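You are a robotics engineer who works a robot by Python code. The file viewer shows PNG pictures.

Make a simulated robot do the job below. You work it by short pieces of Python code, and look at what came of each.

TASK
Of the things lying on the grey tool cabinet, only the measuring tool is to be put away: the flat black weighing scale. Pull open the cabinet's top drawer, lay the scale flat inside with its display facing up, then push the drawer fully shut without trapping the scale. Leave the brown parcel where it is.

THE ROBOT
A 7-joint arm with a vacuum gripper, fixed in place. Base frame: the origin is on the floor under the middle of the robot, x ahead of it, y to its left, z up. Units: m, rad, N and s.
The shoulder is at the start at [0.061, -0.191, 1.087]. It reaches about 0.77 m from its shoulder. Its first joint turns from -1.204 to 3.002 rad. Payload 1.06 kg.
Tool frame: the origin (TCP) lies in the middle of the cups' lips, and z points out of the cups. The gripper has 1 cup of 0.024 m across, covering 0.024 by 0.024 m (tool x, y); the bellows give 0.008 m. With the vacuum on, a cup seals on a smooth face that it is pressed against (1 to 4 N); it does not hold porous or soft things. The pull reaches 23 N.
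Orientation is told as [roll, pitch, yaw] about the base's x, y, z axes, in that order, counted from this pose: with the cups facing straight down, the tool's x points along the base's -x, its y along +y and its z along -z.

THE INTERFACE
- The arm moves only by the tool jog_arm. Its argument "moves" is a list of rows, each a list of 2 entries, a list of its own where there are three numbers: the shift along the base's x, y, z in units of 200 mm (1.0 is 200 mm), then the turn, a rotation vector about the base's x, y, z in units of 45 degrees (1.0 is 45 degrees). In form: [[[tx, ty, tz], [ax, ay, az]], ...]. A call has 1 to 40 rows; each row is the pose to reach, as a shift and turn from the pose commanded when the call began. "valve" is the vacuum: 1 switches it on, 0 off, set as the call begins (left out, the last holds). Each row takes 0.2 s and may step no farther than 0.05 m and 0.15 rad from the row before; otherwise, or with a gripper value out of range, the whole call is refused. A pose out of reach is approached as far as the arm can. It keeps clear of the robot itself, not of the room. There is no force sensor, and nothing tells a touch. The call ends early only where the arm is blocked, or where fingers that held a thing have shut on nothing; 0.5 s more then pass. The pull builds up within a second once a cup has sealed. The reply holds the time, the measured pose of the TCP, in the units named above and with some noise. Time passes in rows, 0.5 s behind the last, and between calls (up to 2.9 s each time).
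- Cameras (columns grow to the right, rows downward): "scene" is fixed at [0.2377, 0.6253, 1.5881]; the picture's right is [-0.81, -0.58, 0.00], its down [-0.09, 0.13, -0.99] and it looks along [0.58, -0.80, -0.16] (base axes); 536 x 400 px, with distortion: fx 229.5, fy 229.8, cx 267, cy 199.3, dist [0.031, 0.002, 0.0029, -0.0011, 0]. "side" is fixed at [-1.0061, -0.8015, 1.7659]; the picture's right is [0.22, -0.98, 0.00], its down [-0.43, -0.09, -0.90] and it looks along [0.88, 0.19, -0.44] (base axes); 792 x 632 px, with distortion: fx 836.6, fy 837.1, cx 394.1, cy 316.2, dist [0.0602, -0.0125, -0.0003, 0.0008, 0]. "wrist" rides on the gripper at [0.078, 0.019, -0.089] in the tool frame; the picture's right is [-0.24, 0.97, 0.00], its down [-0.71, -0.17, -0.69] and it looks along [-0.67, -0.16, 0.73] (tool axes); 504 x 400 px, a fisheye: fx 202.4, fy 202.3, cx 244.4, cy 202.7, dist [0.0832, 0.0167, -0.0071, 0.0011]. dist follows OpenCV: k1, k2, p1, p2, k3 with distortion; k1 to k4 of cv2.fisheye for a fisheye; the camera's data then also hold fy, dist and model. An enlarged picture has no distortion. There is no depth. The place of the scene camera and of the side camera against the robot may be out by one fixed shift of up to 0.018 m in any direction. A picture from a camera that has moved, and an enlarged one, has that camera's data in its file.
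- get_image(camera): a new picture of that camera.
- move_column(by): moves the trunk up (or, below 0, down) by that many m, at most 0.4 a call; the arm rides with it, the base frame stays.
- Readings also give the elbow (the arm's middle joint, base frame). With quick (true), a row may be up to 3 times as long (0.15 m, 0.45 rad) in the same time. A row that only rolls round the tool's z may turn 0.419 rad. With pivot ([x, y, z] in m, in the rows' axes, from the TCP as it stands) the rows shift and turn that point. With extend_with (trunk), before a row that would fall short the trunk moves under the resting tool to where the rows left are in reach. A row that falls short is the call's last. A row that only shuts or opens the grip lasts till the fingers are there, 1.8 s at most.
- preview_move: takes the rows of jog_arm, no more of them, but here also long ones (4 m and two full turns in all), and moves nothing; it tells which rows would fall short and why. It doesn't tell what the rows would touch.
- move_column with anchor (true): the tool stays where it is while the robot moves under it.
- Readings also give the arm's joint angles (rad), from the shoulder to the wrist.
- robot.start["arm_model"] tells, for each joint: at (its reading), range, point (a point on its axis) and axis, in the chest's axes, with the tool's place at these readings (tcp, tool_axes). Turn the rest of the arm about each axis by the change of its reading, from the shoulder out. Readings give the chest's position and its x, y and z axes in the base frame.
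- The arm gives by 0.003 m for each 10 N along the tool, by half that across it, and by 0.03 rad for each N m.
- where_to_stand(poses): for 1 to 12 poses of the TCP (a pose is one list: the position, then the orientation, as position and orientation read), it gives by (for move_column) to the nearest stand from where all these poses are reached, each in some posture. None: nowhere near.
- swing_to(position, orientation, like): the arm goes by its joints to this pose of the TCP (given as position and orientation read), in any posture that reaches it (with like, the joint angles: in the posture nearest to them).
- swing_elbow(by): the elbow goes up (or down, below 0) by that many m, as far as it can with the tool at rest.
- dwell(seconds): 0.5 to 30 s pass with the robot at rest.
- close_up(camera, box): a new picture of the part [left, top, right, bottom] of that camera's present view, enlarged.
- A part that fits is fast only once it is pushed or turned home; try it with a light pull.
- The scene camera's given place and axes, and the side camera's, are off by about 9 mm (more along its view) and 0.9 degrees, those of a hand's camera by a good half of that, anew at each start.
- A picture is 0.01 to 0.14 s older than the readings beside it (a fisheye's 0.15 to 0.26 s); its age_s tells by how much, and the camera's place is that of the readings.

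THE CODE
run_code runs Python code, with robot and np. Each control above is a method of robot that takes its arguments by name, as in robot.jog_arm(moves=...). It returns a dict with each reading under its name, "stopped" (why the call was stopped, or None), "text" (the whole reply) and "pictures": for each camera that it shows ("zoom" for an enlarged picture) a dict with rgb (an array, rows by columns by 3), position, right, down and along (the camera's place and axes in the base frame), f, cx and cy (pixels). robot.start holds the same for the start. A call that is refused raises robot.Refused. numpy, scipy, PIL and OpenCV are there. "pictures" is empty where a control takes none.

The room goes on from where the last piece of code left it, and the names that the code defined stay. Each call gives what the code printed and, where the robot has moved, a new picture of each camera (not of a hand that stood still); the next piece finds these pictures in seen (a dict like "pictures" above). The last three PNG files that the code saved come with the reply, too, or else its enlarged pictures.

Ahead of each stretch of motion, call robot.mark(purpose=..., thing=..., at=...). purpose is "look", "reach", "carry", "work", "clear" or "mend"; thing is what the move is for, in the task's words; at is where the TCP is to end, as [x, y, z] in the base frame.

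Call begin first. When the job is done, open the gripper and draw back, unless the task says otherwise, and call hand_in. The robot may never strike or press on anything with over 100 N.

Request:
begin()

```text
The code runs in /workdir/runs/start0.
t: 0.0
position: [0.3737, -0.1386, 1.21]
orientation: [0.001, 0.0, -0.001]
joint angles: [2.794, 0.656, -1.644, 1.449, -0.995, 2.011, -2.239]
elbow: [0.2505, -0.3536, 1.2617]
trunk travel left (down, up): [-0.382, 0.111]
chest position: [0.0432, 0.0007, 1.0971]
chest axes: [[0.8915, 0.0003, -0.453], [-0.0004, 1.0, 0.0], [0.453, 0.0002, 0.8915]]
at 0 s; pictures: scene, wrist, side
```

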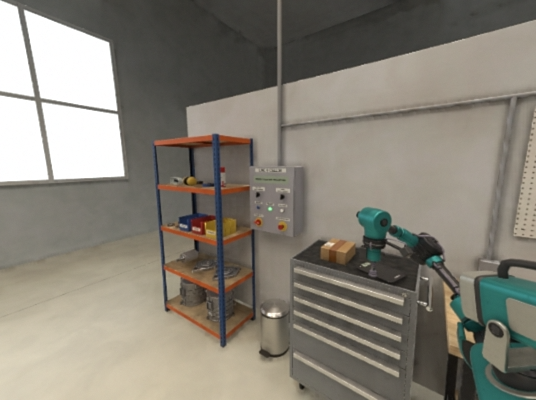

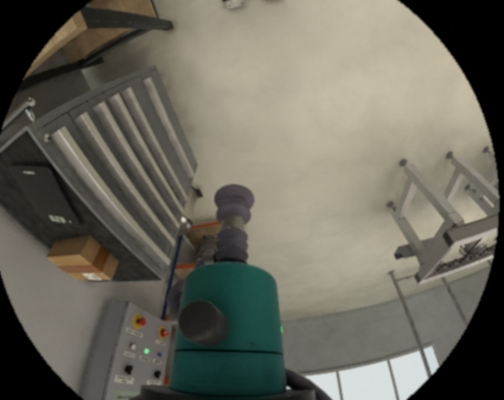

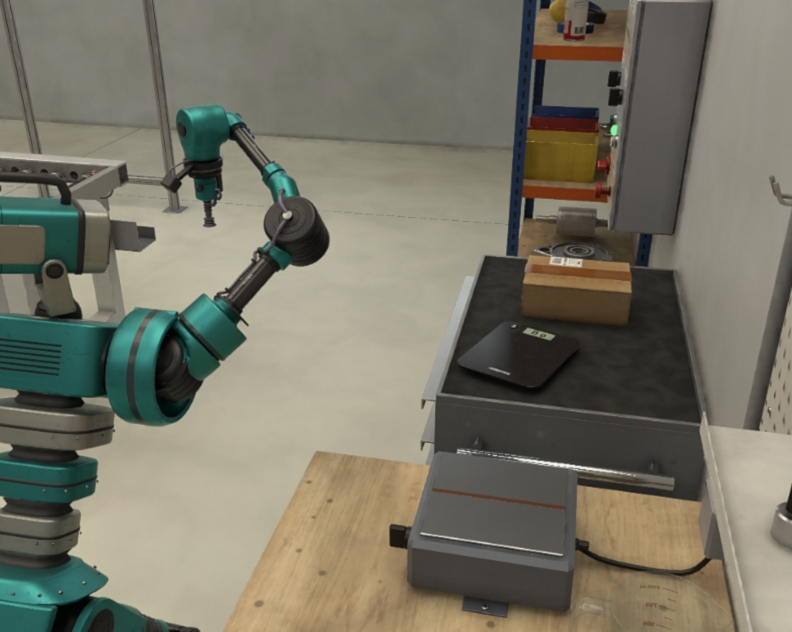

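```python
import json
from PIL import Image
s=robot.start
print(s.keys())
for k,v in s.items():
    if k!='pictures': print(k,v)
for c,p in s['pictures'].items():
    print(c,{k:v for k,v in p.items() if k!='rgb'})
z1=robot.close_up(camera='scene',box=[280,225,440,345])
z2=robot.close_up(camera='side',box=[410,240,710,480])
z3=robot.close_up(camera='wrist',box=[0,60,220,300])
print(z1['text'],z3['text'])
for z in (z1,z2,z3):
    for c,p in z['pictures'].items():
        print(c,p['rgb'].shape,{k:v for k,v in p.items() if k!='rgb'})
```

```text
dict_keys(['stopped', 'text', 't', 'position', 'orientation', 'joint angles', 'elbow', 'trunk travel left (down, up)', 'chest position', 'chest axes', 'pictures', 'arm_model'])
stopped None
text t: 0.0
position: [0.3737, -0.1386, 1.21]
orientation: [0.001, 0.0, -0.001]
joint angles: [2.794, 0.656, -1.644, 1.449, -0.995, 2.011, -2.239]
elbow: [0.2505, -0.3536, 1.2617]
trunk travel left (down, up): [-0.382, 0.111]
chest position: [0.0432, 0.0007, 1.0971]
chest axes: [[0.8915, 0.0003, -0.453], [-0.0004, 1.0, 0.0], [0.453, 0.0002, 0.8915]]
t 0.0
position [0.3737, -0.1386, 1.21]
orientation [0.001, 0.0, -0.001]
joint angles [2.794, 0.656, -1.644, 1.449, -0.995, 2.011, -2.239]
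elbow [0.2505, -0.3536, 1.2617]
trunk travel left (down, up) [-0.382, 0.111]
chest position [0.0432, 0.0007, 1.0971]
chest axes [[0.8915, 0.0003, -0.453], [-0.0004, 1.0, 0.0], [0.453, 0.0002, 0.8915]]
arm_model {'at': [2.79357, 0.65642, -1.64358, 1.44915, -0.99414, 2.00992, -2.23873], 'range': [[-1.15192, 2.96706], [-0.40143, 2.56563], [-2.56563, 2.56563], [0.03491, 2.51327], [-2.86234, 2.86234], [-2.00713, 2.00713], [-3.00197, 3.00197]], 'point': [[0.02, -0.1244, 0.0], [0.02, -0.1914, 0.0], [0.0445, -0.2466, 0.0674], [0.1094, -0.3528, 0.2403], [0.1435, -0.3096, 0.3161], [0.16, -0.1384, 0.4149], [0.185, -0.1384, 0.3659]], 'axis': [[0.0, -1.0, 0.0], [0.94, 0.0, -0.3411], [0.2702, -0.6102, 0.7447], [-0.9224, 0.0577, 0.3819], [0.3068, 0.7102, 0.6336], [-0.6997, 0.6196, -0.3557], [0.4536, 0.0005, -0.8912]], 'slides': [False, False, False, False, False, False, False], 'tcp': [0.243, -0.1383, 0.2519], 'tool_axes': [[-0.8912, 0.0003, -0.4536], [0.0, 1.0, 0.0006], [0.4536, 0.0005, -0.8912]]}
scene {'position': array([0.2377, 0.6253, 1.5881]), 'right': array([-0.8123, -0.5832,  0.    ]), 'down': array([-0.0931,  0.1297, -0.9872]), 'along': array([ 0.5757, -0.8019, -0.1596]), 'f': 229.5, 'cx': 267.0, 'cy': 199.3, 'fy': 229.8, 'dist': array([ 0.031 ,  0.002 ,  0.0029, -0.0011,  0.    ]), 'model': 'radial', 'age_s': 0.047}
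wrist {'position': array([ 0.2966, -0.1196,  1.2987]), 'right': array([2.352e-01, 9.720e-01, 4.000e-04]), 'down': array([ 0.7084, -0.1717,  0.6846]), 'along': array([ 0.6654, -0.1606, -0.7289]), 'f': 202.4, 'cx': 244.4, 'cy': 202.7, 'fy': 202.3, 'dist': array([ 0.0832,  0.0167, -0.0071,  0.0011]), 'model': 'fisheye', 'age_s': 0.173}
side {'position': array([-1.0061, -0.8015,  1.7659]), 'right': array([ 0.2157, -0.9765,  0.    ]), 'down': array([-0.4294, -0.0948, -0.8981]), 'along': array([ 0.877 ,  0.1937, -0.4398]), 'f': 836.6, 'cx': 394.1, 'cy': 316.2, 'fy': 837.1, 'dist': array([ 0.0602, -0.0125, -0.0003,  0.0008,  0.    ]), 'model': 'radial', 'age_s': 0.05}
3.35 times; it has an f, cx and cy of its own 0.58 times; it has an f, cx and cy of its own
zoom (396, 536, 3) {'position': array([0.2377, 0.6253, 1.5881]), 'right': array([-0.8123, -0.5832,  0.    ]), 'down': array([-0.0931,  0.1297, -0.9872]), 'along': array([ 0.5757, -0.8019, -0.1596]), 'f': 768.7, 'cx': -38.8, 'cy': -83.3, 'age_s': 0.047}
zoom (632, 792, 3) {'position': array([-1.0061, -0.8015,  1.7659]), 'right': array([ 0.2157, -0.9765,  0.    ]), 'down': array([-0.4294, -0.0948, -0.8981]), 'along': array([ 0.877 ,  0.1937, -0.4398]), 'f': 2208.7, 'cx': -38.2, 'cy': 200.9, 'age_s': 0.05}
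zoom (504, 504, 3) {'position': array([ 0.2966, -0.1196,  1.2987]), 'right': array([2.352e-01, 9.720e-01, 4.000e-04]), 'down': array([ 0.7084, -0.1717,  0.6846]), 'along': array([ 0.6654, -0.1606, -0.7289]), 'f': 117.5, 'cx': 251.8, 'cy': 251.8, 'age_s': 0.173}
at 0 s; pictures: 002_zoom.png, 003_zoom.png, 004_zoom.png
```

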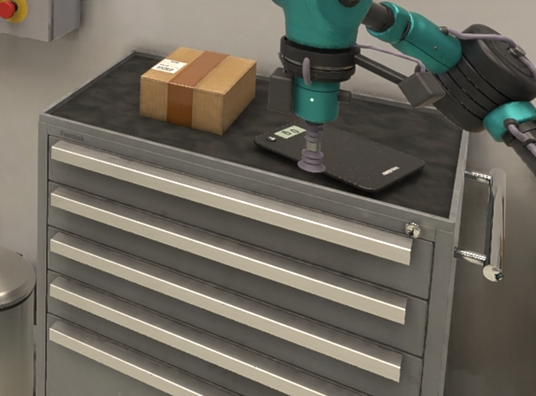

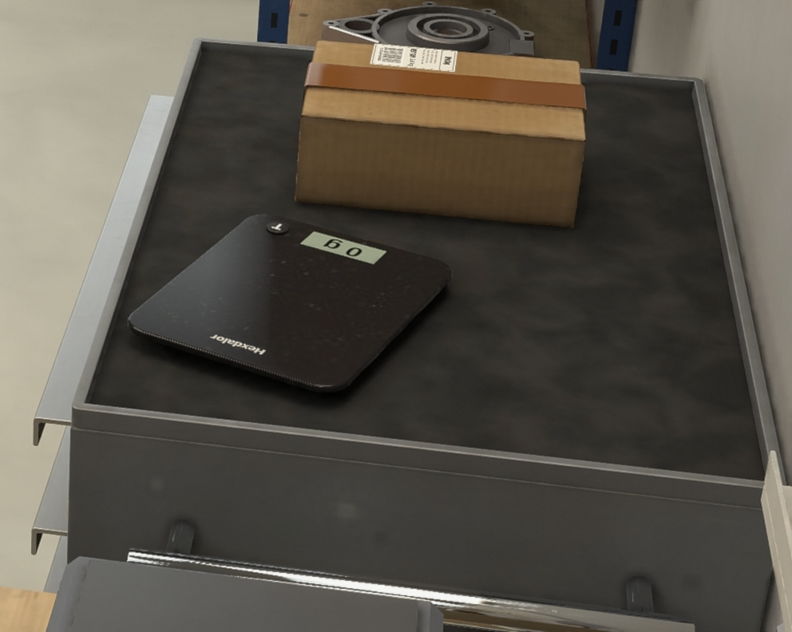

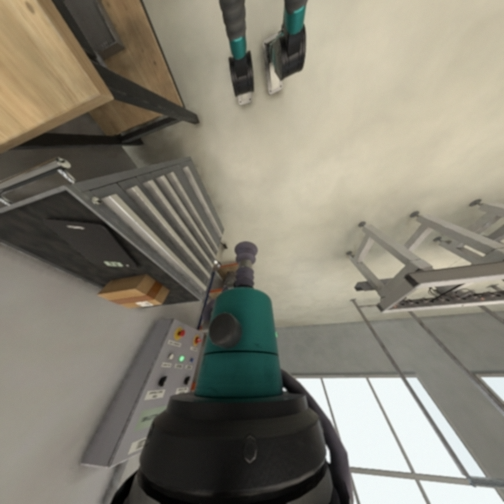

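```python
import cv2
Z={}
def zoom(name,cam,box,scale=2):
    z=robot.close_up(camera=cam,box=box)
    p=z['pictures']['zoom']; Z[name]=p
    im=Image.fromarray(p['rgb'].astype(np.uint8)); 
    im.resize((int(im.width*scale),int(im.height*scale)),Image.BICUBIC).save(name+'.png')
    print(name,z['text'],p['rgb'].shape,p['f'],p['cx'],p['cy'])
    return p
Z['s1']=z1['pictures']['zoom'];Z['d1']=z2['pictures']['zoom']
zoom('s2','scene',[350,255,440,322])
zoom('s3','scene',[282,232,372,299])
zoom('d2','side',[400,370,532,475],1.3)
```

```text
s2 5.97 times; it has an f, cx and cy of its own (396, 536, 3) 1369.6 -483.5 -323.5
s3 5.96 times; it has an f, cx and cy of its own (396, 536, 3) 1367.9 -87.6 -192.5
d2 6.01 times; it has an f, cx and cy of its own (632, 792, 3) 5027.6 -35.1 -321.2
at 0 s; pictures: s2.png, s3.png, d2.png
```

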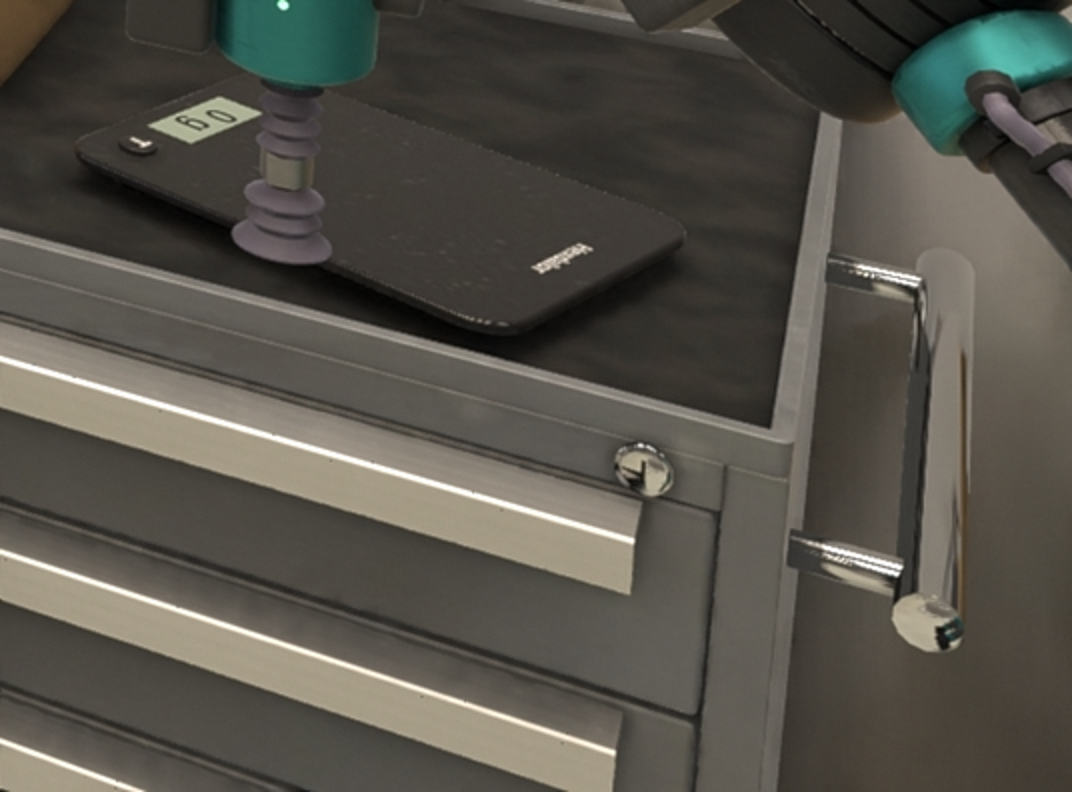

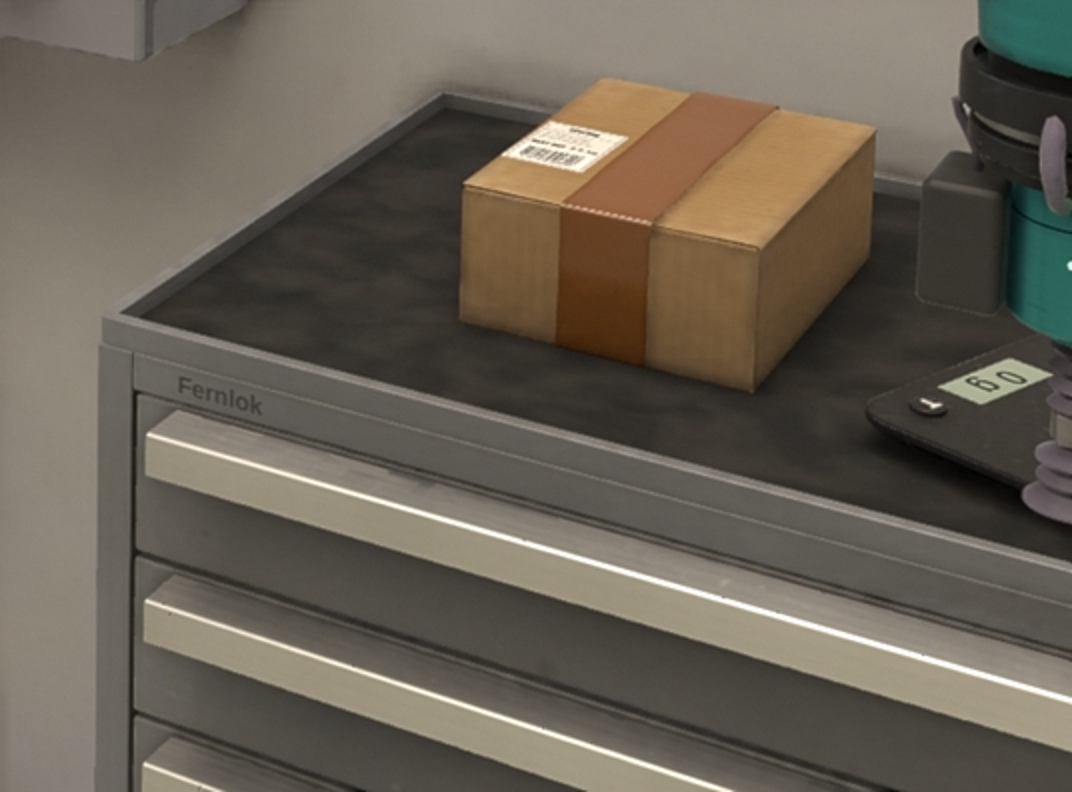

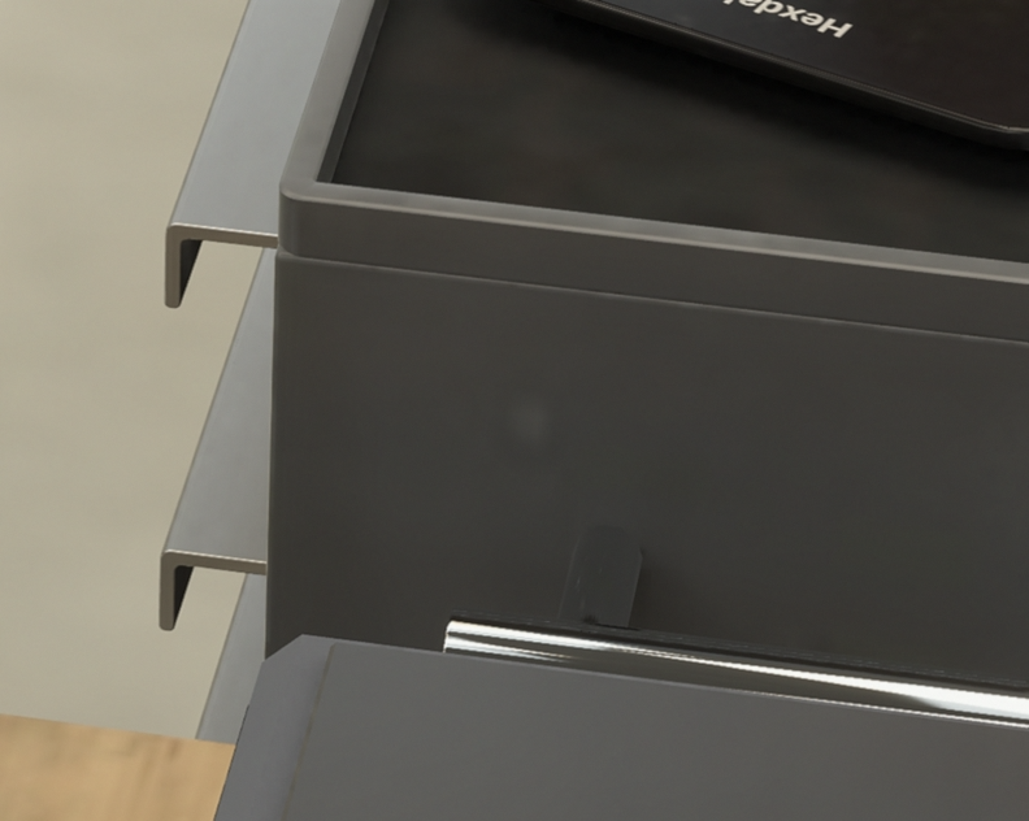

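```python
def ray(p,u,v):
    if p.get('model')=='fisheye':
        K=np.array([[p['f'],0,p['cx']],[0,p['fy'],p['cy']],[0,0,1]])
        x=(u-p['cx'])/p['f'];y=(v-p['cy'])/p['fy'];td=np.hypot(x,y);k=p['dist'];t=td
        for _ in range(30):
            t-= (t*(1+k[0]*t**2+k[1]*t**4+k[2]*t**6+k[3]*t**8)-td)/(1+3*k[0]*t**2+5*k[1]*t**4+7*k[2]*t**6+9*k[3]*t**8)
        d=np.array([np.sin(t)*x/td,np.sin(t)*y/td,np.cos(t)])
    elif p.get('model')=='radial':
        K=np.array([[p['f'],0,p['cx']],[0,p['fy'],p['cy']],[0,0,1]])
        x,y=cv2.undistortPoints(np.array([[[u,v]]],float),K,np.array(p['dist']))[0,0];d=np.array([x,y,1])
    else: d=np.array([(u-p['cx'])/p['f'],(v-p['cy'])/p['f'],1])
    d=d[0]*np.array(p['right'])+d[1]*np.array(p['down'])+d[2]*np.array(p['along'])
    return np.array(p['position']),d/np.linalg.norm(d)
def tri(*rs):
    A=np.zeros((3,3));b=np.zeros(3)
    for o,d in rs:
        M=np.eye(3)-np.outer(d,d);A+=M;b+=M@o
    X=np.linalg.solve(A,b)
    return X.round(4),[round(float(np.linalg.norm(np.cross(X-o,d))),4) for o,d in rs]
def R(n,u,v,s=1): return ray(Z[n],(u+.5)/s-.5,(v+.5)/s-.5)
print('front near corner',tri(R('s2',790,440,2),R('d2',283,190,1.3)))
print('front far corner',tri(R('s3',103,315,2),R('d1',194,39)))
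print('back far corner',tri(R('s3',442,91,2),R('d1',702,78)))
print('handle near top',tri(R('s2',634,539,2),R('d2',169,228,1.3)))
print('handle near bot',tri(R('s2',631,594,2),R('d2',165,306,1.3)))
print('handle2 near top',tri(R('s2',615,753,2),R('d2',163,553,1.3)))
print('handle far top',tri(R('s3',146,434,2),R('d1',151,96)))
print('T button',tri(R('s2',140,143,2),R('d1',277,227)))
print('parcel',tri(R('s3',759,249,2),R('d1',301,115)))
print('parcel',tri(R('s3',876,128,2),R('d1',585,139)))
print('parcel bottom',tri(R('s3',753,391,2),R('d1',296,200)))
zoom('d3','side',[150,130,282,235],1.3)
zoom('d4','side',[452,300,584,405],1.3)
zoom('w1','wrist',[10,110,110,240],2)
```

```text
front near corner (array([ 0.2569, -0.5995,  0.9872]), [0.0006, 0.0006])
front far corner (array([ 0.9315, -0.5966,  0.9838]), [0.0037, 0.0037])
back far corner (array([ 0.9342, -1.0564,  0.9824]), [0.0059, 0.0059])
handle near top (array([ 0.3038, -0.5649,  0.9444]), [0.0009, 0.0009])
handle near bot (array([ 0.3033, -0.564 ,  0.9219]), [0.0001, 0.0001])
handle2 near top (array([ 0.3032, -0.5646,  0.8511]), [0.0002, 0.0002])
handle far top (array([ 0.886 , -0.5637,  0.9414]), [0.0038, 0.0038])
T button (array([ 0.533 , -0.7103,  0.9964]), [0.0014, 0.0014])
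parcel (array([ 0.6214, -0.7177,  1.053 ]), [0.0019, 0.0019])
parcel (array([ 0.6225, -0.9368,  1.0528]), [0.0021, 0.0021])
parcel bottom (array([ 0.6208, -0.7185,  0.9774]), [0.0026, 0.0026])
d3 6.04 times; it has an f, cx and cy of its own (632, 792, 3) 5049.1 1466.1 1118.9
d4 6.03 times; it has an f, cx and cy of its own (632, 792, 3) 5042.9 -348.6 97.5
w1 2.18 times; it has an f, cx and cy of its own (504, 504, 3) 440.9 834.2 355.0
at 0 s; pictures: d3.png, d4.png, w1.png
```

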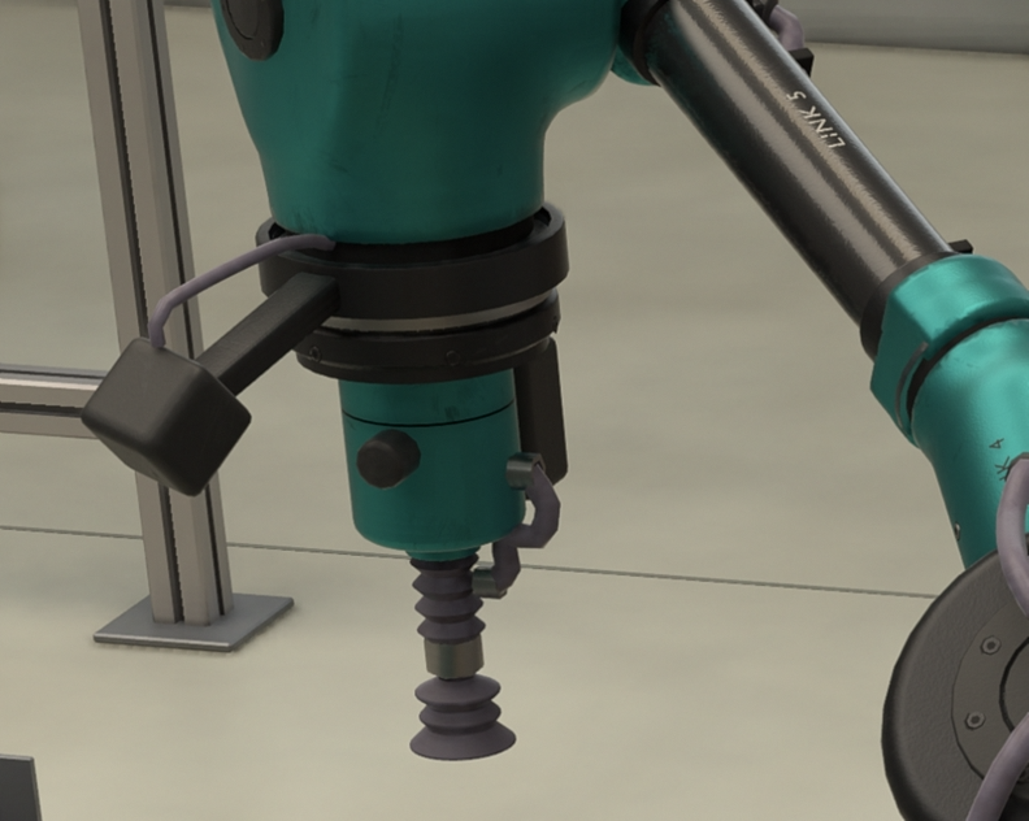

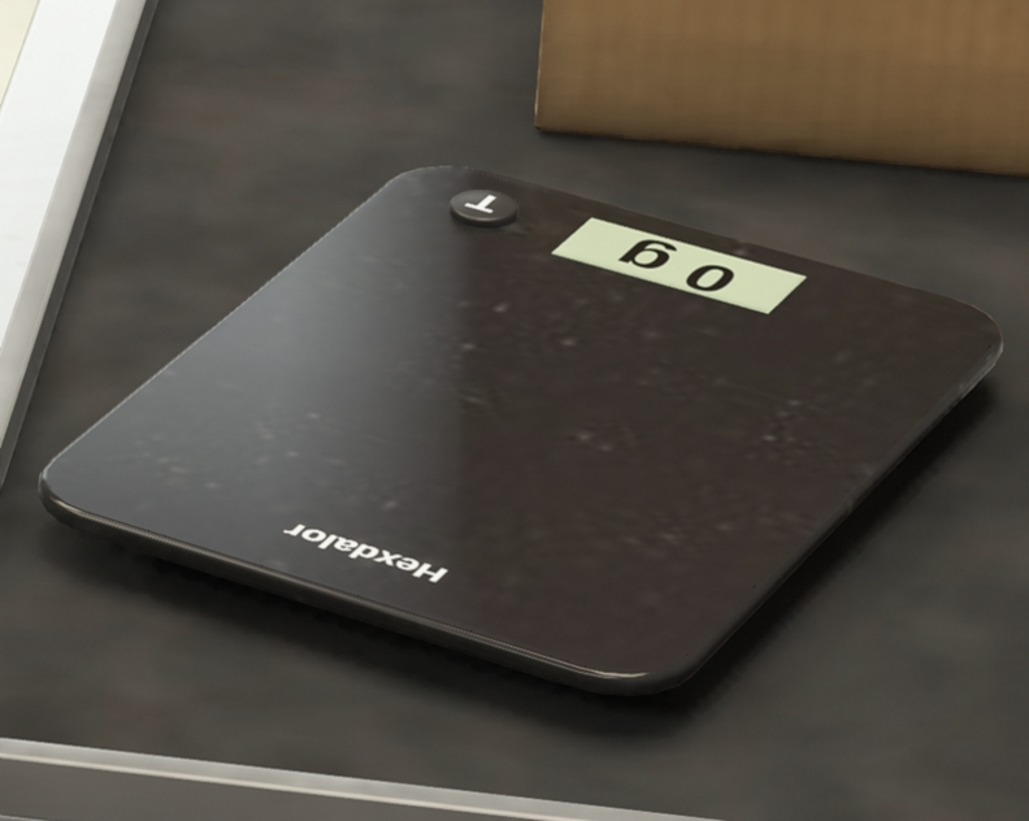

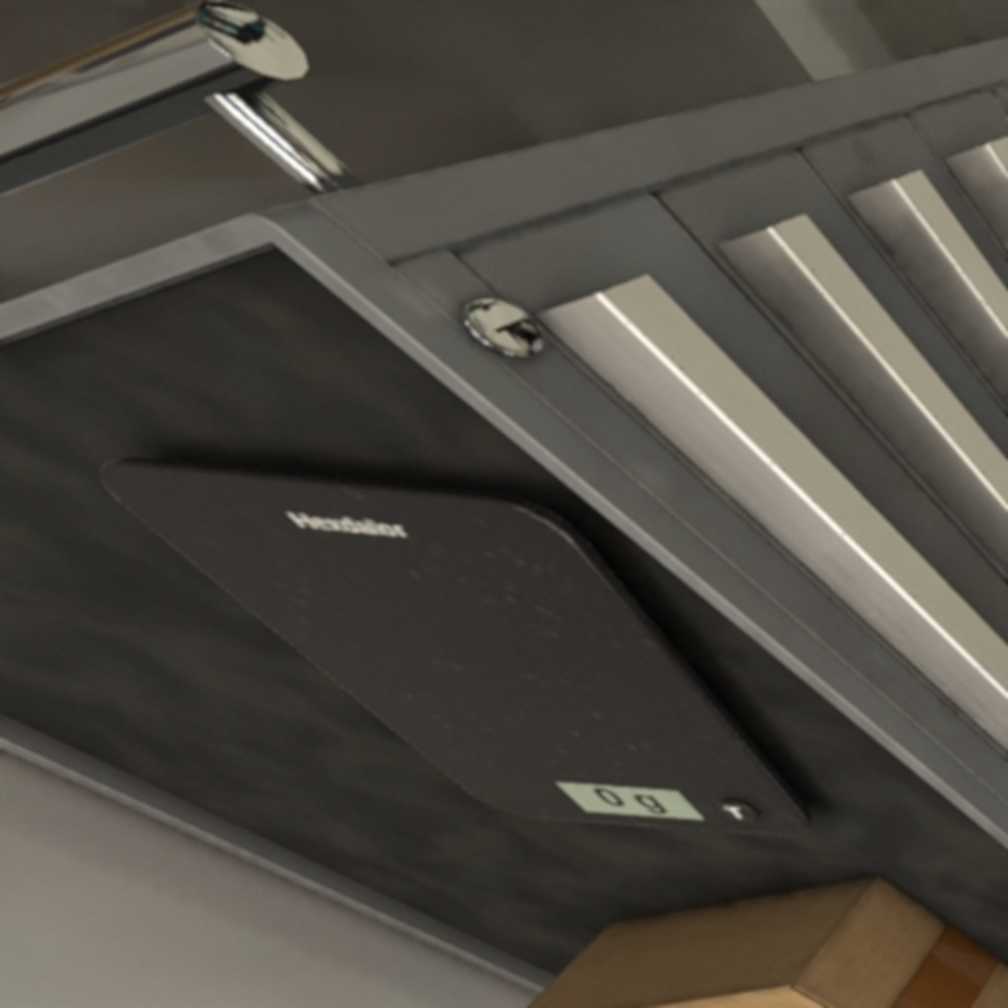

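```python
print('cup',tri(R('s2',282,241,2),R('d3',463,741,1.3)))
zoom('w2','wrist',[90,200,200,300],2)
zoom('w3','wrist',[190,160,280,250],2)
zoom('s4','scene',[275,315,390,400],2)
```

```text
cup (array([ 0.3693, -0.1442,  1.2286]), [0.0002, 0.0002])
w2 3.39 times; it has an f, cx and cy of its own (504, 504, 3) 686.8 656.3 50.3
w3 5.43 times; it has an f, cx and cy of its own (504, 504, 3) 1098.3 305.6 238.6
s4 4.75 times; it has an f, cx and cy of its own (396, 536, 3) 1089.6 -38.1 -532.5
at 0 s; pictures: w2.png, w3.png, s4.png
```

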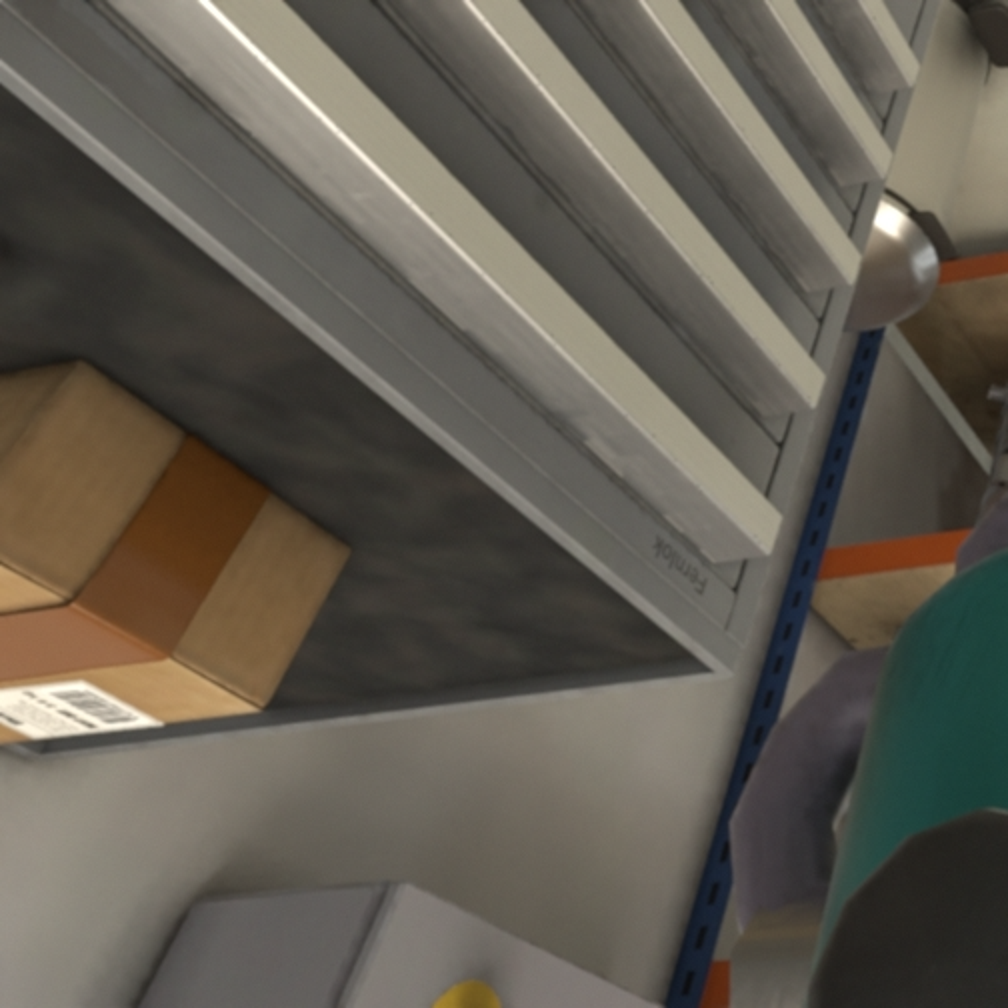

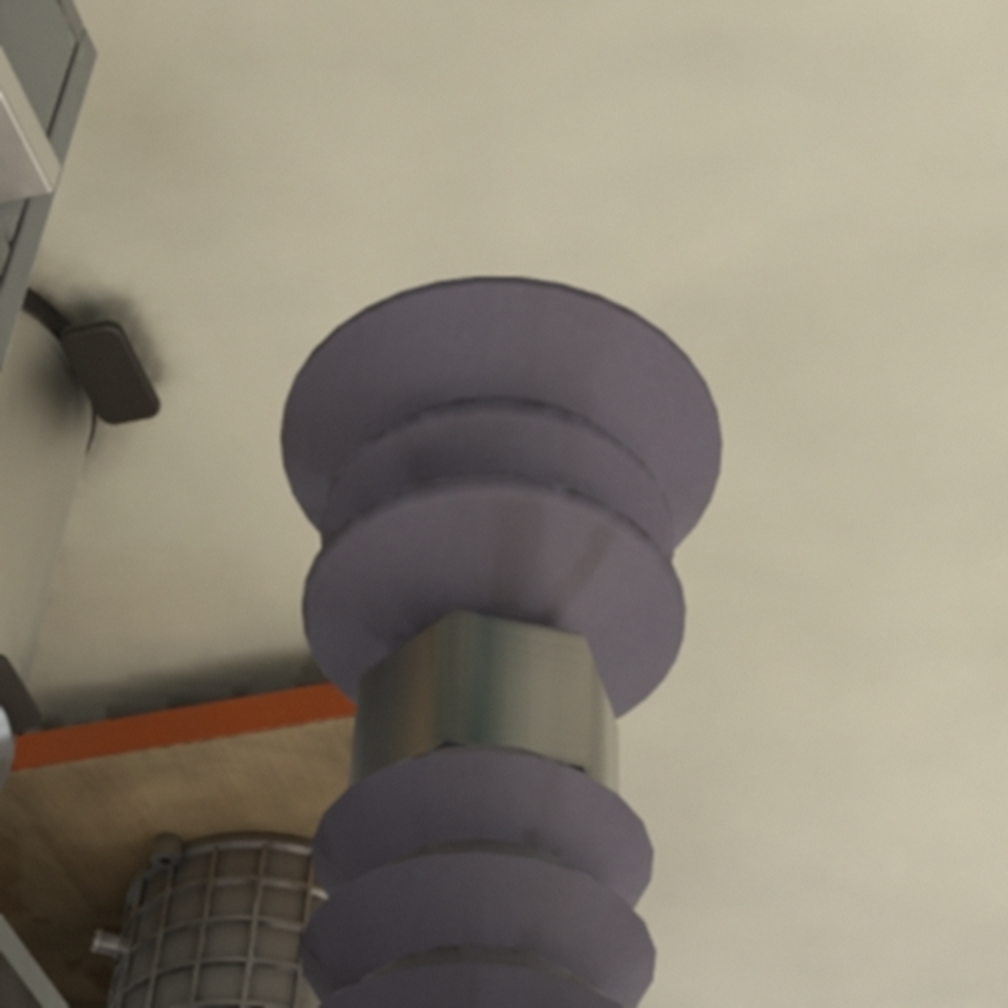

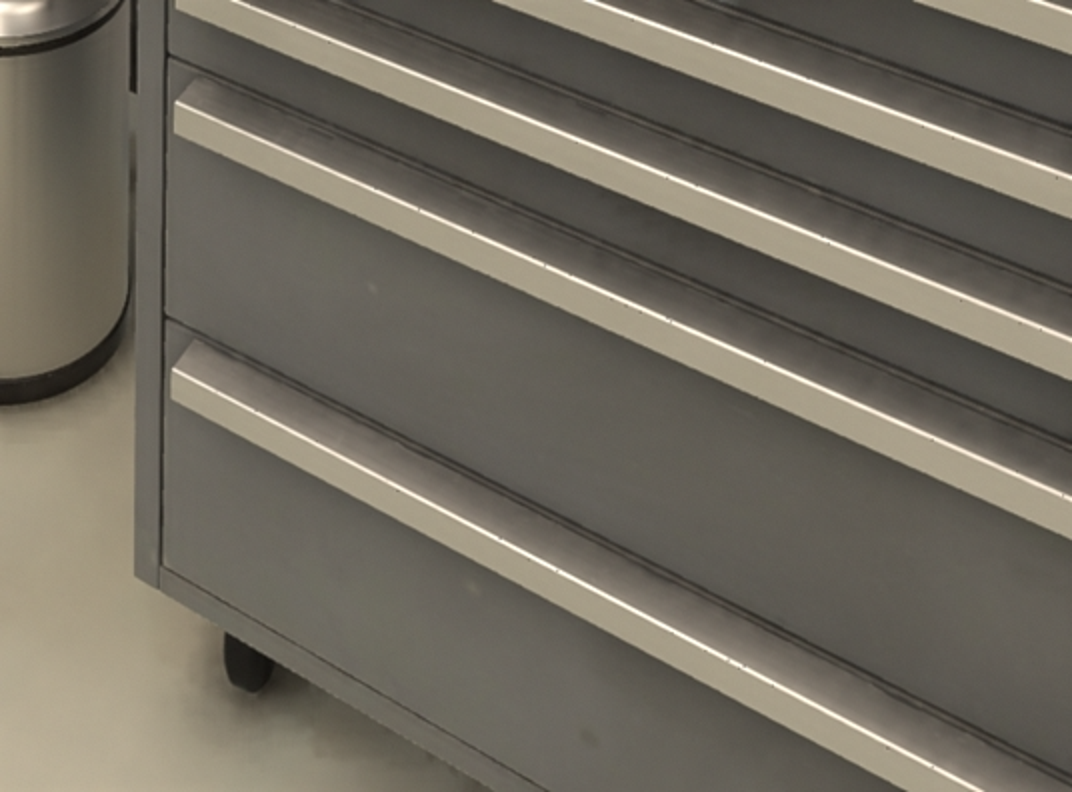

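```python
from scipy.optimize import least_squares
from scipy.spatial.transform import Rotation as Rot
OBS=[]  # (point, picture, u, v, scale, sigma px)
def ob(pt,*l):
    for e in l: OBS.append((pt,)+tuple(e))
ob('fn',('s2',790,440,2),('d2',283,190,1.3),('w1',258,213,2))
ob('ff',('s3',103,315,2),('d1',194,39,1),('w2',731,677,2))
ob('bf',('s3',442,91,2),('d1',702,78,1))
ob('fn_in',('s2',772,429,2),('d2',316,181,1.3),('w1',273,243,2))
ob('h_nt',('s2',634,539,2),('d2',169,228,1.3),('w1',599,292,2))
ob('h_nb',('s2',631,594,2),('d2',165,306,1.3),('w1',649,275,2))
ob('h2_nt',('s2',615,753,2),('d2',163,553,1.3),('w1',769,227,2))
ob('h2_nb',('d2',160,629,1.3),('w1',806,214,2))
ob('h_ft',('s3',146,434,2),('d1',151,96,1),('w2',769,554,2))
ob('h_fb',('s3',146,475,2),('w2',782,517,2))
ob('h2_ft',('s3',144,602,2),('w2',814,408,2))
ob('T',('s2',140,143,2),('d4',483,204,1.3),('w1',736,811,2))
ob('p1',('s3',759,249,2),('d1',301,115,1),('w1',787,987,2))
ob('p2',('s3',876,128,2),('d1',585,139,1))
ob('p3',('s3',753,391,2),('d4',535,127,1.3),('w1',879,877,2),('w2',80,361,2))
ob('p4',('s3',463,185,2),('d1',317,41,1),('w2',263,709,2))
ob('D1',('s2',148,124,2),('d4',592,218,1.3),('w1',704,821,2))
ob('D2',('s2',190,144,2),('d4',552,253,1.3),('w1',680,791,2))
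ob('D3',('s2',219,97,2),('d4',807,276,1.3),('w1',584,813,2))
ob('D4',('d4',769,313,1.3),('w1',555,782,2))
ob('dr_nt',('s2',718,514,2),('w1',457,253,2))
ob('dr_nb',('s2',697,716,2),('w1',655,194,2))
ob('dr_ft',('s3',136,392,2),('w2',735,590,2))
ob('dr_fb',('s3',136,552,2),('w2',781,445,2))
ob('cup0',('s2',282,242,2),('d3',463,741,1.3),('w3',501.5,441,2))
KNOWN={'cup0':np.array([0.3737,-0.1386,1.21])}
CI={'s':0,'d':1,'w':2}
def camM(p): return np.array([p['right'],p['down'],p['along']]).T
def corr(name,c):
    p=Z[name];M=camM(p);e=c[CI[name[0]]]
    return np.array(p['position'])+M@e[:3], M@Rot.from_rotvec(e[3:]).as_matrix()
def proj(name,X,c=None,s=1):
    o,M=corr(name,CAL if c is None else c);p=Z[name];q=(np.array(X)-o)@M
    return (np.stack([q[...,0]/q[...,2]*p['f']+p['cx'],q[...,1]/q[...,2]*p['f']+p['cy']],-1)+.5)*s-.5
SAMEZ=[('fn','ff'),('ff','bf'),('h_nt','h_ft'),('h_nb','h_fb'),('h2_nt','h2_ft'),('dr_nt','dr_ft'),('dr_nb','dr_fb'),('p1','p2'),('p1','p4'),('D1','D2'),('D1','D3'),('D1','D4')]
SAMEXY=[('h_nt','h2_nt'),('h_nb','h2_nb'),('h_ft','h2_ft'),('dr_nt','dr_nb'),('dr_ft','dr_fb')]
def bundle(verbose=True):
    global CAL,P
    names=sorted({o[0] for o in OBS})
    X0=[KNOWN[n] if n in KNOWN else tri(*[R(*o[1:5]) for o in OBS if o[0]==n])[0] for n in names]
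    def res(x):
        c=x[:18].reshape(3,6);X=dict(zip(names,x[21:].reshape(-1,3)));r=[];sh=x[18:21]
        for o in OBS:
            d=np.linalg.norm(X[o[0]]-Z[o[1]]['position'])
            sig=np.hypot(2.0,0.0004/d*Z[o[1]]['f']*o[4])
            r+=list((proj(o[1],X[o[0]],c,o[4])-o[2:4])/sig)
        for n in KNOWN: r+=list((X[n]-KNOWN[n])/0.0005)
        for a,b in SAMEZ: r.append((X[a][2]-X[b][2])/0.001)
        for a,b in SAMEXY: r+=list((X[a][:2]-X[b][:2])/0.001)
        r+=list((c[0,:3]-sh@camM(Z['s1']))/0.006)+list((c[1,:3]-sh@camM(Z['d1']))/0.006)+list(c[2,:3]/0.003)+list(sh/0.008)
        r+=list(c[0,3:]/0.01)+list(c[1,3:]/0.01)+list(c[2,3:]/0.006)
        return np.array(r)
    sol=least_squares(res,np.r_[np.zeros(21),np.ravel(X0)],x_scale=0.01)
    CAL=sol.x[:18].reshape(3,6);P=dict(zip(names,sol.x[21:].reshape(-1,3)))
    sd=np.sqrt(np.diag(np.linalg.inv(sol.jac.T@sol.jac)))[21:].reshape(-1,3)
    print('cost',sol.cost,len(sol.fun),'\n',CAL.round(4))
    if verbose:
        for n,s_ in zip(names,sd): print(n,P[n].round(4),s_.round(4))
    for i,o in enumerate(OBS):
        e=sol.fun[2*i:2*i+2]
        if np.abs(e).max()>2: print('res',o,e.round(1))
bundle()
```

```text
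cost 18.318900205570323 178 
 [[-0.0089  0.0186 -0.0059  0.0073  0.0022  0.0097]
 [-0.0055  0.0091  0.0129 -0.0032  0.0009 -0.001 ]
 [ 0.0052 -0.0004 -0.005   0.0025  0.0032  0.0029]]
D1 [ 0.5414 -0.734   0.9769] [0.003  0.003  0.0021]
D2 [ 0.5195 -0.7252  0.9763] [0.0029 0.0029 0.0021]
D3 [ 0.5196 -0.7902  0.9772] [0.0032 0.0033 0.0022]
D4 [ 0.4973 -0.7816  0.9769] [0.0031 0.0032 0.0022]
T [ 0.5382 -0.7058  0.979 ] [0.0029 0.0029 0.0021]
bf [ 0.938 -1.052  0.968] [0.0063 0.0056 0.0025]
cup0 [ 0.3738 -0.1388  1.21  ] [0.0005 0.0005 0.0005]
dr_fb [ 0.9166 -0.5919  0.8379] [0.005  0.0037 0.0029]
dr_ft [ 0.9169 -0.592   0.9296] [0.005  0.0037 0.0025]
dr_nb [ 0.2851 -0.5923  0.8382] [0.0022 0.0033 0.0029]
dr_nt [ 0.2847 -0.5922  0.9292] [0.0021 0.0033 0.0025]
ff [ 0.9385 -0.5934  0.9682] [0.005  0.0033 0.0022]
fn [ 0.2614 -0.5939  0.9682] [0.0021 0.0023 0.0019]
fn_in [ 0.2686 -0.6006  0.9675] [0.0021 0.0023 0.0019]
h2_ft [ 0.8933 -0.5596  0.8312] [0.0046 0.0031 0.0025]
h2_nb [ 0.3097 -0.5588  0.8084] [0.0022 0.0023 0.0026]
h2_nt [ 0.3095 -0.5595  0.8314] [0.0021 0.0023 0.0024]
h_fb [ 0.8931 -0.559   0.9025] [0.0047 0.0034 0.0023]
h_ft [ 0.8932 -0.5597  0.9249] [0.0046 0.0031 0.0021]
h_nb [ 0.3097 -0.5586  0.9023] [0.0021 0.0022 0.0021]
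h_nt [ 0.3095 -0.5595  0.925 ] [0.002  0.0022 0.002 ]
p1 [ 0.6254 -0.714   1.0369] [0.0033 0.0032 0.0021]
p2 [ 0.626  -0.932   1.0369] [0.0041 0.0042 0.0023]
p3 [ 0.626  -0.7133  0.96  ] [0.0033 0.0031 0.0022]
p4 [ 0.7847 -0.7139  1.0368] [0.0041 0.0035 0.0021]
at 0 s; pictures: none, as the robot has not moved
```

```python
def cray(n,u,v,s=1):
    o,M=corr(n,CAL);p=Z[n];u=(u+.5)/s-.5;v=(v+.5)/s-.5
    d=M@np.array([(u-p['cx'])/p['f'],(v-p['cy'])/p['f'],1]);return o,d/np.linalg.norm(d)
def onpl(n,u,v,s,ax,val):
    o,d=cray(n,u,v,s);return o+d*(val-o[ax])/d[ax]
edges={'left':[(60,453),(380,188)],'far':[(500,175),(940,294)],'right':[(985,362),(700,655)],'near':[(80,510),(560,665)]}
L={k:[onpl('d4',*q,1.3,2,0.9765)[:2] for q in v] for k,v in edges.items()}
def inter(a,b):
    t=np.linalg.solve(np.array([a[1]-a[0],b[0]-b[1]]).T,b[0]-a[0]);return a[0]+t[0]*(a[1]-a[0])
C=np.array([inter(L['left'],L['far']),inter(L['far'],L['right']),inter(L['right'],L['near']),inter(L['near'],L['left'])])
print(C.round(4),C.mean(0),[ (np.linalg.norm(C[i]-C[i-1]).round(4),np.degrees(np.arctan2(*(C[i]-C[i-1])[::-1])).round(1)) for i in range(4)])
SC=C.mean(0)
for yaw in (0,-0.8,-1.57,0.8):
    print(yaw,robot.where_to_stand(poses=[[SC[0],SC[1],0.975,0,0,yaw],[SC[0],SC[1],1.02,0,0,yaw]])['text'])
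for x in (0.45,0.5,0.55,0.6):
    print(x,robot.where_to_stand(poses=[[x,-0.595,0.867,-np.pi/2,0,0],[x,-0.33,0.867,-np.pi/2,0,0]])['text'])
```

```text
[[ 0.5695 -0.687 ]
 [ 0.5099 -0.8457]
 [ 0.3039 -0.767 ]
 [ 0.3671 -0.6096]] [ 0.43758234 -0.7273118 ] [(np.float64(0.2167), np.float64(-20.9)), (np.float64(0.1696), np.float64(-110.6)), (np.float64(0.2205), np.float64(159.1)), (np.float64(0.1696), np.float64(68.1))]
0 by: None
-0.8 by: None
-1.57 by: None
0.8 by: None
0.45 by: -0.1
0.5 by: -0.2
0.55 by: -0.3
0.6 by: -0.3
at 0 s; pictures: scene, wrist, side
```

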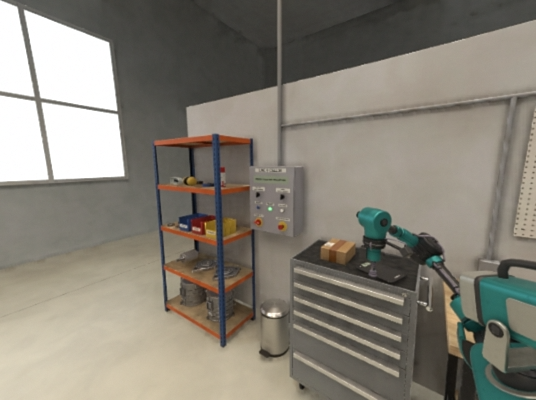

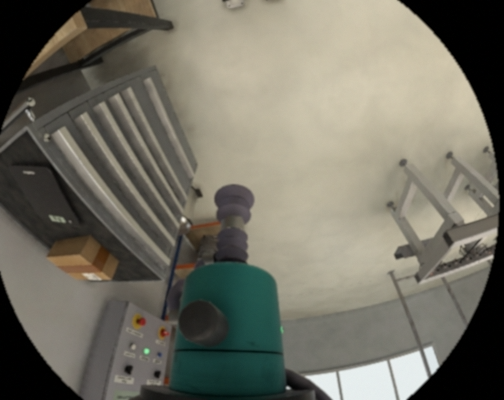

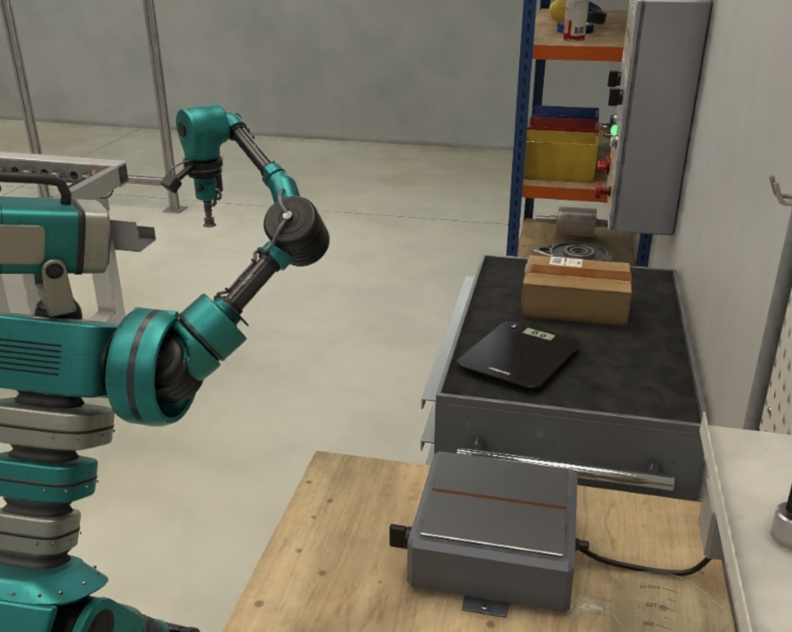

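```python
sh=np.array([0.061,-0.191]);u=(SC-sh)/np.linalg.norm(SC-sh);print(u,np.linalg.norm(SC-sh))
R0=np.diag([-1.,1,-1])
def rpy(Rt): return Rot.from_matrix(Rt@R0.T).as_euler('xyz')
def Rof(o): return Rot.from_euler('xyz',o).as_matrix()@R0
ax=np.array([u[1],-u[0],0])  # tilt the cup outward
print((Rot.from_rotvec(ax*0.2).as_matrix()@R0)[:,2])
for tilt in (0,5,10,15,20,25):
    out=[]
    for off in (0,0.02,0.04,0.05,0.06,0.07,0.08,0.09):
        q=SC-u*off
        Rt=Rot.from_rotvec(ax*np.radians(tilt)).as_matrix()@Rof([0,0,-0.5])
        out.append((off,robot.where_to_stand(poses=[[q[0],q[1],0.975,*rpy(Rt)]])['by']))
    print(tilt,out)
```

```text
[ 0.57465392 -0.81839653] 0.6553202307120488
[ 0.11416611 -0.16259029 -0.98006658]
0 [(0, None), (0.02, None), (0.04, None), (0.05, None), (0.06, None), (0.07, None), (0.08, None), (0.09, None)]
5 [(0, None), (0.02, None), (0.04, None), (0.05, None), (0.06, None), (0.07, None), (0.08, 0.0), (0.09, 0.0)]
10 [(0, None), (0.02, None), (0.04, None), (0.05, None), (0.06, None), (0.07, 0.0), (0.08, 0.0), (0.09, 0.0)]
15 [(0, None), (0.02, None), (0.04, None), (0.05, 0.0), (0.06, 0.0), (0.07, 0.0), (0.08, 0.0), (0.09, 0.0)]
20 [(0, None), (0.02, None), (0.04, 0.0), (0.05, 0.0), (0.06, 0.0), (0.07, 0.0), (0.08, 0.0), (0.09, 0.0)]
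25 [(0, None), (0.02, 0.0), (0.04, 0.0), (0.05, 0.0), (0.06, 0.0), (0.07, 0.0), (0.08, 0.0), (0.09, 0.0)]
at 0 s; pictures: scene, wrist, side
```

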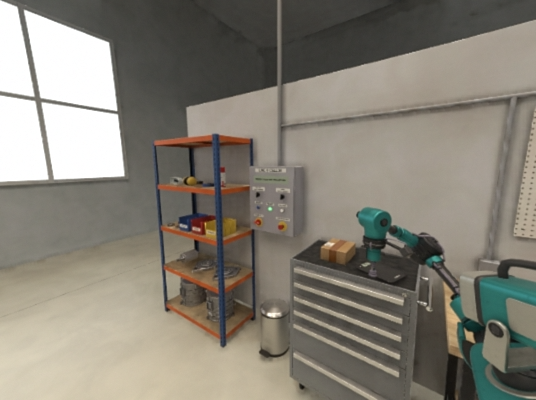

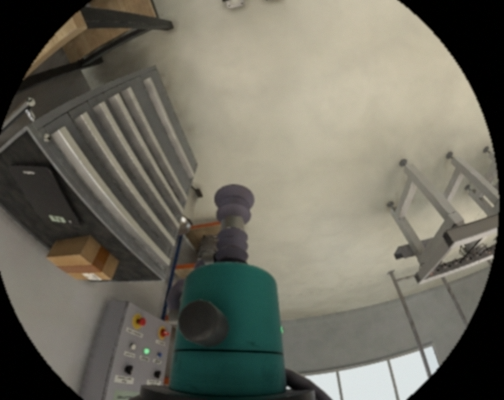

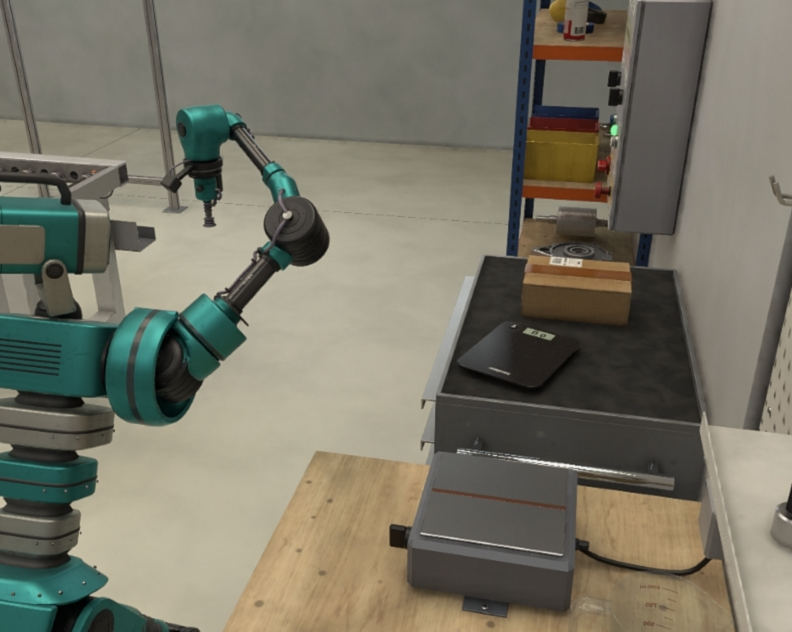

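```python
AM=robot.start['arm_model']
Q0=np.array(AM['at']);RNG=np.array(AM['range']);PT=np.array(AM['point']);AX=np.array(AM['axis']);AX/=np.linalg.norm(AX,axis=1)[:,None]
def fk(q,st):
    Rc=np.array(st['chest axes']).T;pc=np.array(st['chest position'])
    Rm=np.eye(3);t=np.zeros(3);pts=[]
    for i in range(7):
        pts.append(Rm@PT[i]+t)
        Ri=Rot.from_rotvec(AX[i]*(q[i]-Q0[i])).as_matrix()
        t=t+Rm@(PT[i]-Ri@PT[i]);Rm=Rm@Ri
    return pc+Rc@(Rm@AM['tcp']+t),Rc@Rm@np.array(AM['tool_axes']).T,np.array([pc+Rc@p for p in pts])
print(fk(Q0,robot.start))
cur_p=np.array(robot.start['position']);cur_R=Rof([0,0,0])
def row(p,Rt,p0=None,Rb=None):
    p0=cur_p if p0 is None else p0;Rb=cur_R if Rb is None else Rb
    return [((np.array(p)-p0)/0.2).tolist(),(Rot.from_matrix(Rt@Rb.T).as_rotvec()/(np.pi/4)).tolist()]
for off in (0,0.04,0.07,0.08,0.09,0.10,0.11):
    q=SC-u*off
    r=robot.preview_move(moves=[row([0.35,-0.55,1.05],Rof([0,0,-0.5])),row([q[0],q[1],0.975],Rof([0,0,-0.5]))])
    print(off,q.round(3),r['text'])
print(r.keys())
```

```text
(array([ 0.37400052, -0.13747672,  1.21158985]), array([[-9.99985720e-01, -1.28200000e-04,  6.70600000e-04],
       [-5.80800000e-05,  1.00000012e+00,  4.57840000e-04],
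       [-6.70800000e-04,  5.34900000e-04, -9.99985600e-01]]), array([[ 0.06107976, -0.123694  ,  1.08804   ],
       [ 0.06110656, -0.190694  ,  1.08804   ],
       [ 0.11350259, -0.24587317,  1.1370286 ],
       [ 0.24972712, -0.35201912,  1.26176925],
       [ 0.31444739, -0.30879373,  1.31389765],
       [ 0.37384506, -0.13756902,  1.39450335],
       [ 0.37393556, -0.13757132,  1.33949485]]))
0 [ 0.438 -0.727] would fall short: row 1, 2 (row 1: joint 1, 6 at its end (1 is at the shoulder); short by 0.248 m and 0.279 rad; no clear posture reaches the last pose from here; with extend_with the robot looks for a place from which the rows are in reach)
0.04 [ 0.415 -0.695] would fall short: row 1, 2 (row 1: joint 1, 6 at its end (1 is at the shoulder); short by 0.248 m and 0.279 rad; no clear posture reaches the last pose from here; it does with the tool turned by [-0.244, -0.454, 0.0] rad about the base axes; with extend_with the robot looks for a place from which the rows are in reach)
0.07 [ 0.397 -0.67 ] would fall short: row 1, 2 (row 1: joint 1, 6 at its end (1 is at the shoulder); short by 0.248 m and 0.279 rad; another posture of the arm reaches the last pose; with extend_with the robot looks for a place from which the rows are in reach)
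0.08 [ 0.392 -0.662] would fall short: row 1, 2 (row 1: joint 1, 6 at its end (1 is at the shoulder); short by 0.248 m and 0.279 rad; another posture of the arm reaches the last pose; with extend_with the robot looks for a place from which the rows are in reach)
0.09 [ 0.386 -0.654] would fall short: row 1, 2 (row 1: joint 1, 6 at its end (1 is at the shoulder); short by 0.248 m and 0.279 rad; another posture of the arm reaches the last pose; with extend_with the robot looks for a place from which the rows are in reach)
0.1 [ 0.38  -0.645] would fall short: row 1, 2 (row 1: joint 1, 6 at its end (1 is at the shoulder); short by 0.248 m and 0.279 rad; another posture of the arm reaches the last pose; with extend_with the robot looks for a place from which the rows are in reach)
0.11 [ 0.374 -0.637] would fall short: row 1, 2 (row 1: joint 1, 6 at its end (1 is at the shoulder); short by 0.248 m and 0.279 rad; another posture of the arm reaches the last pose; with extend_with the robot looks for a place from which the rows are in reach)
dict_keys(['stopped', 'text', 'would fall short', 'pictures'])
at 0 s; pictures: scene, wrist, side
```

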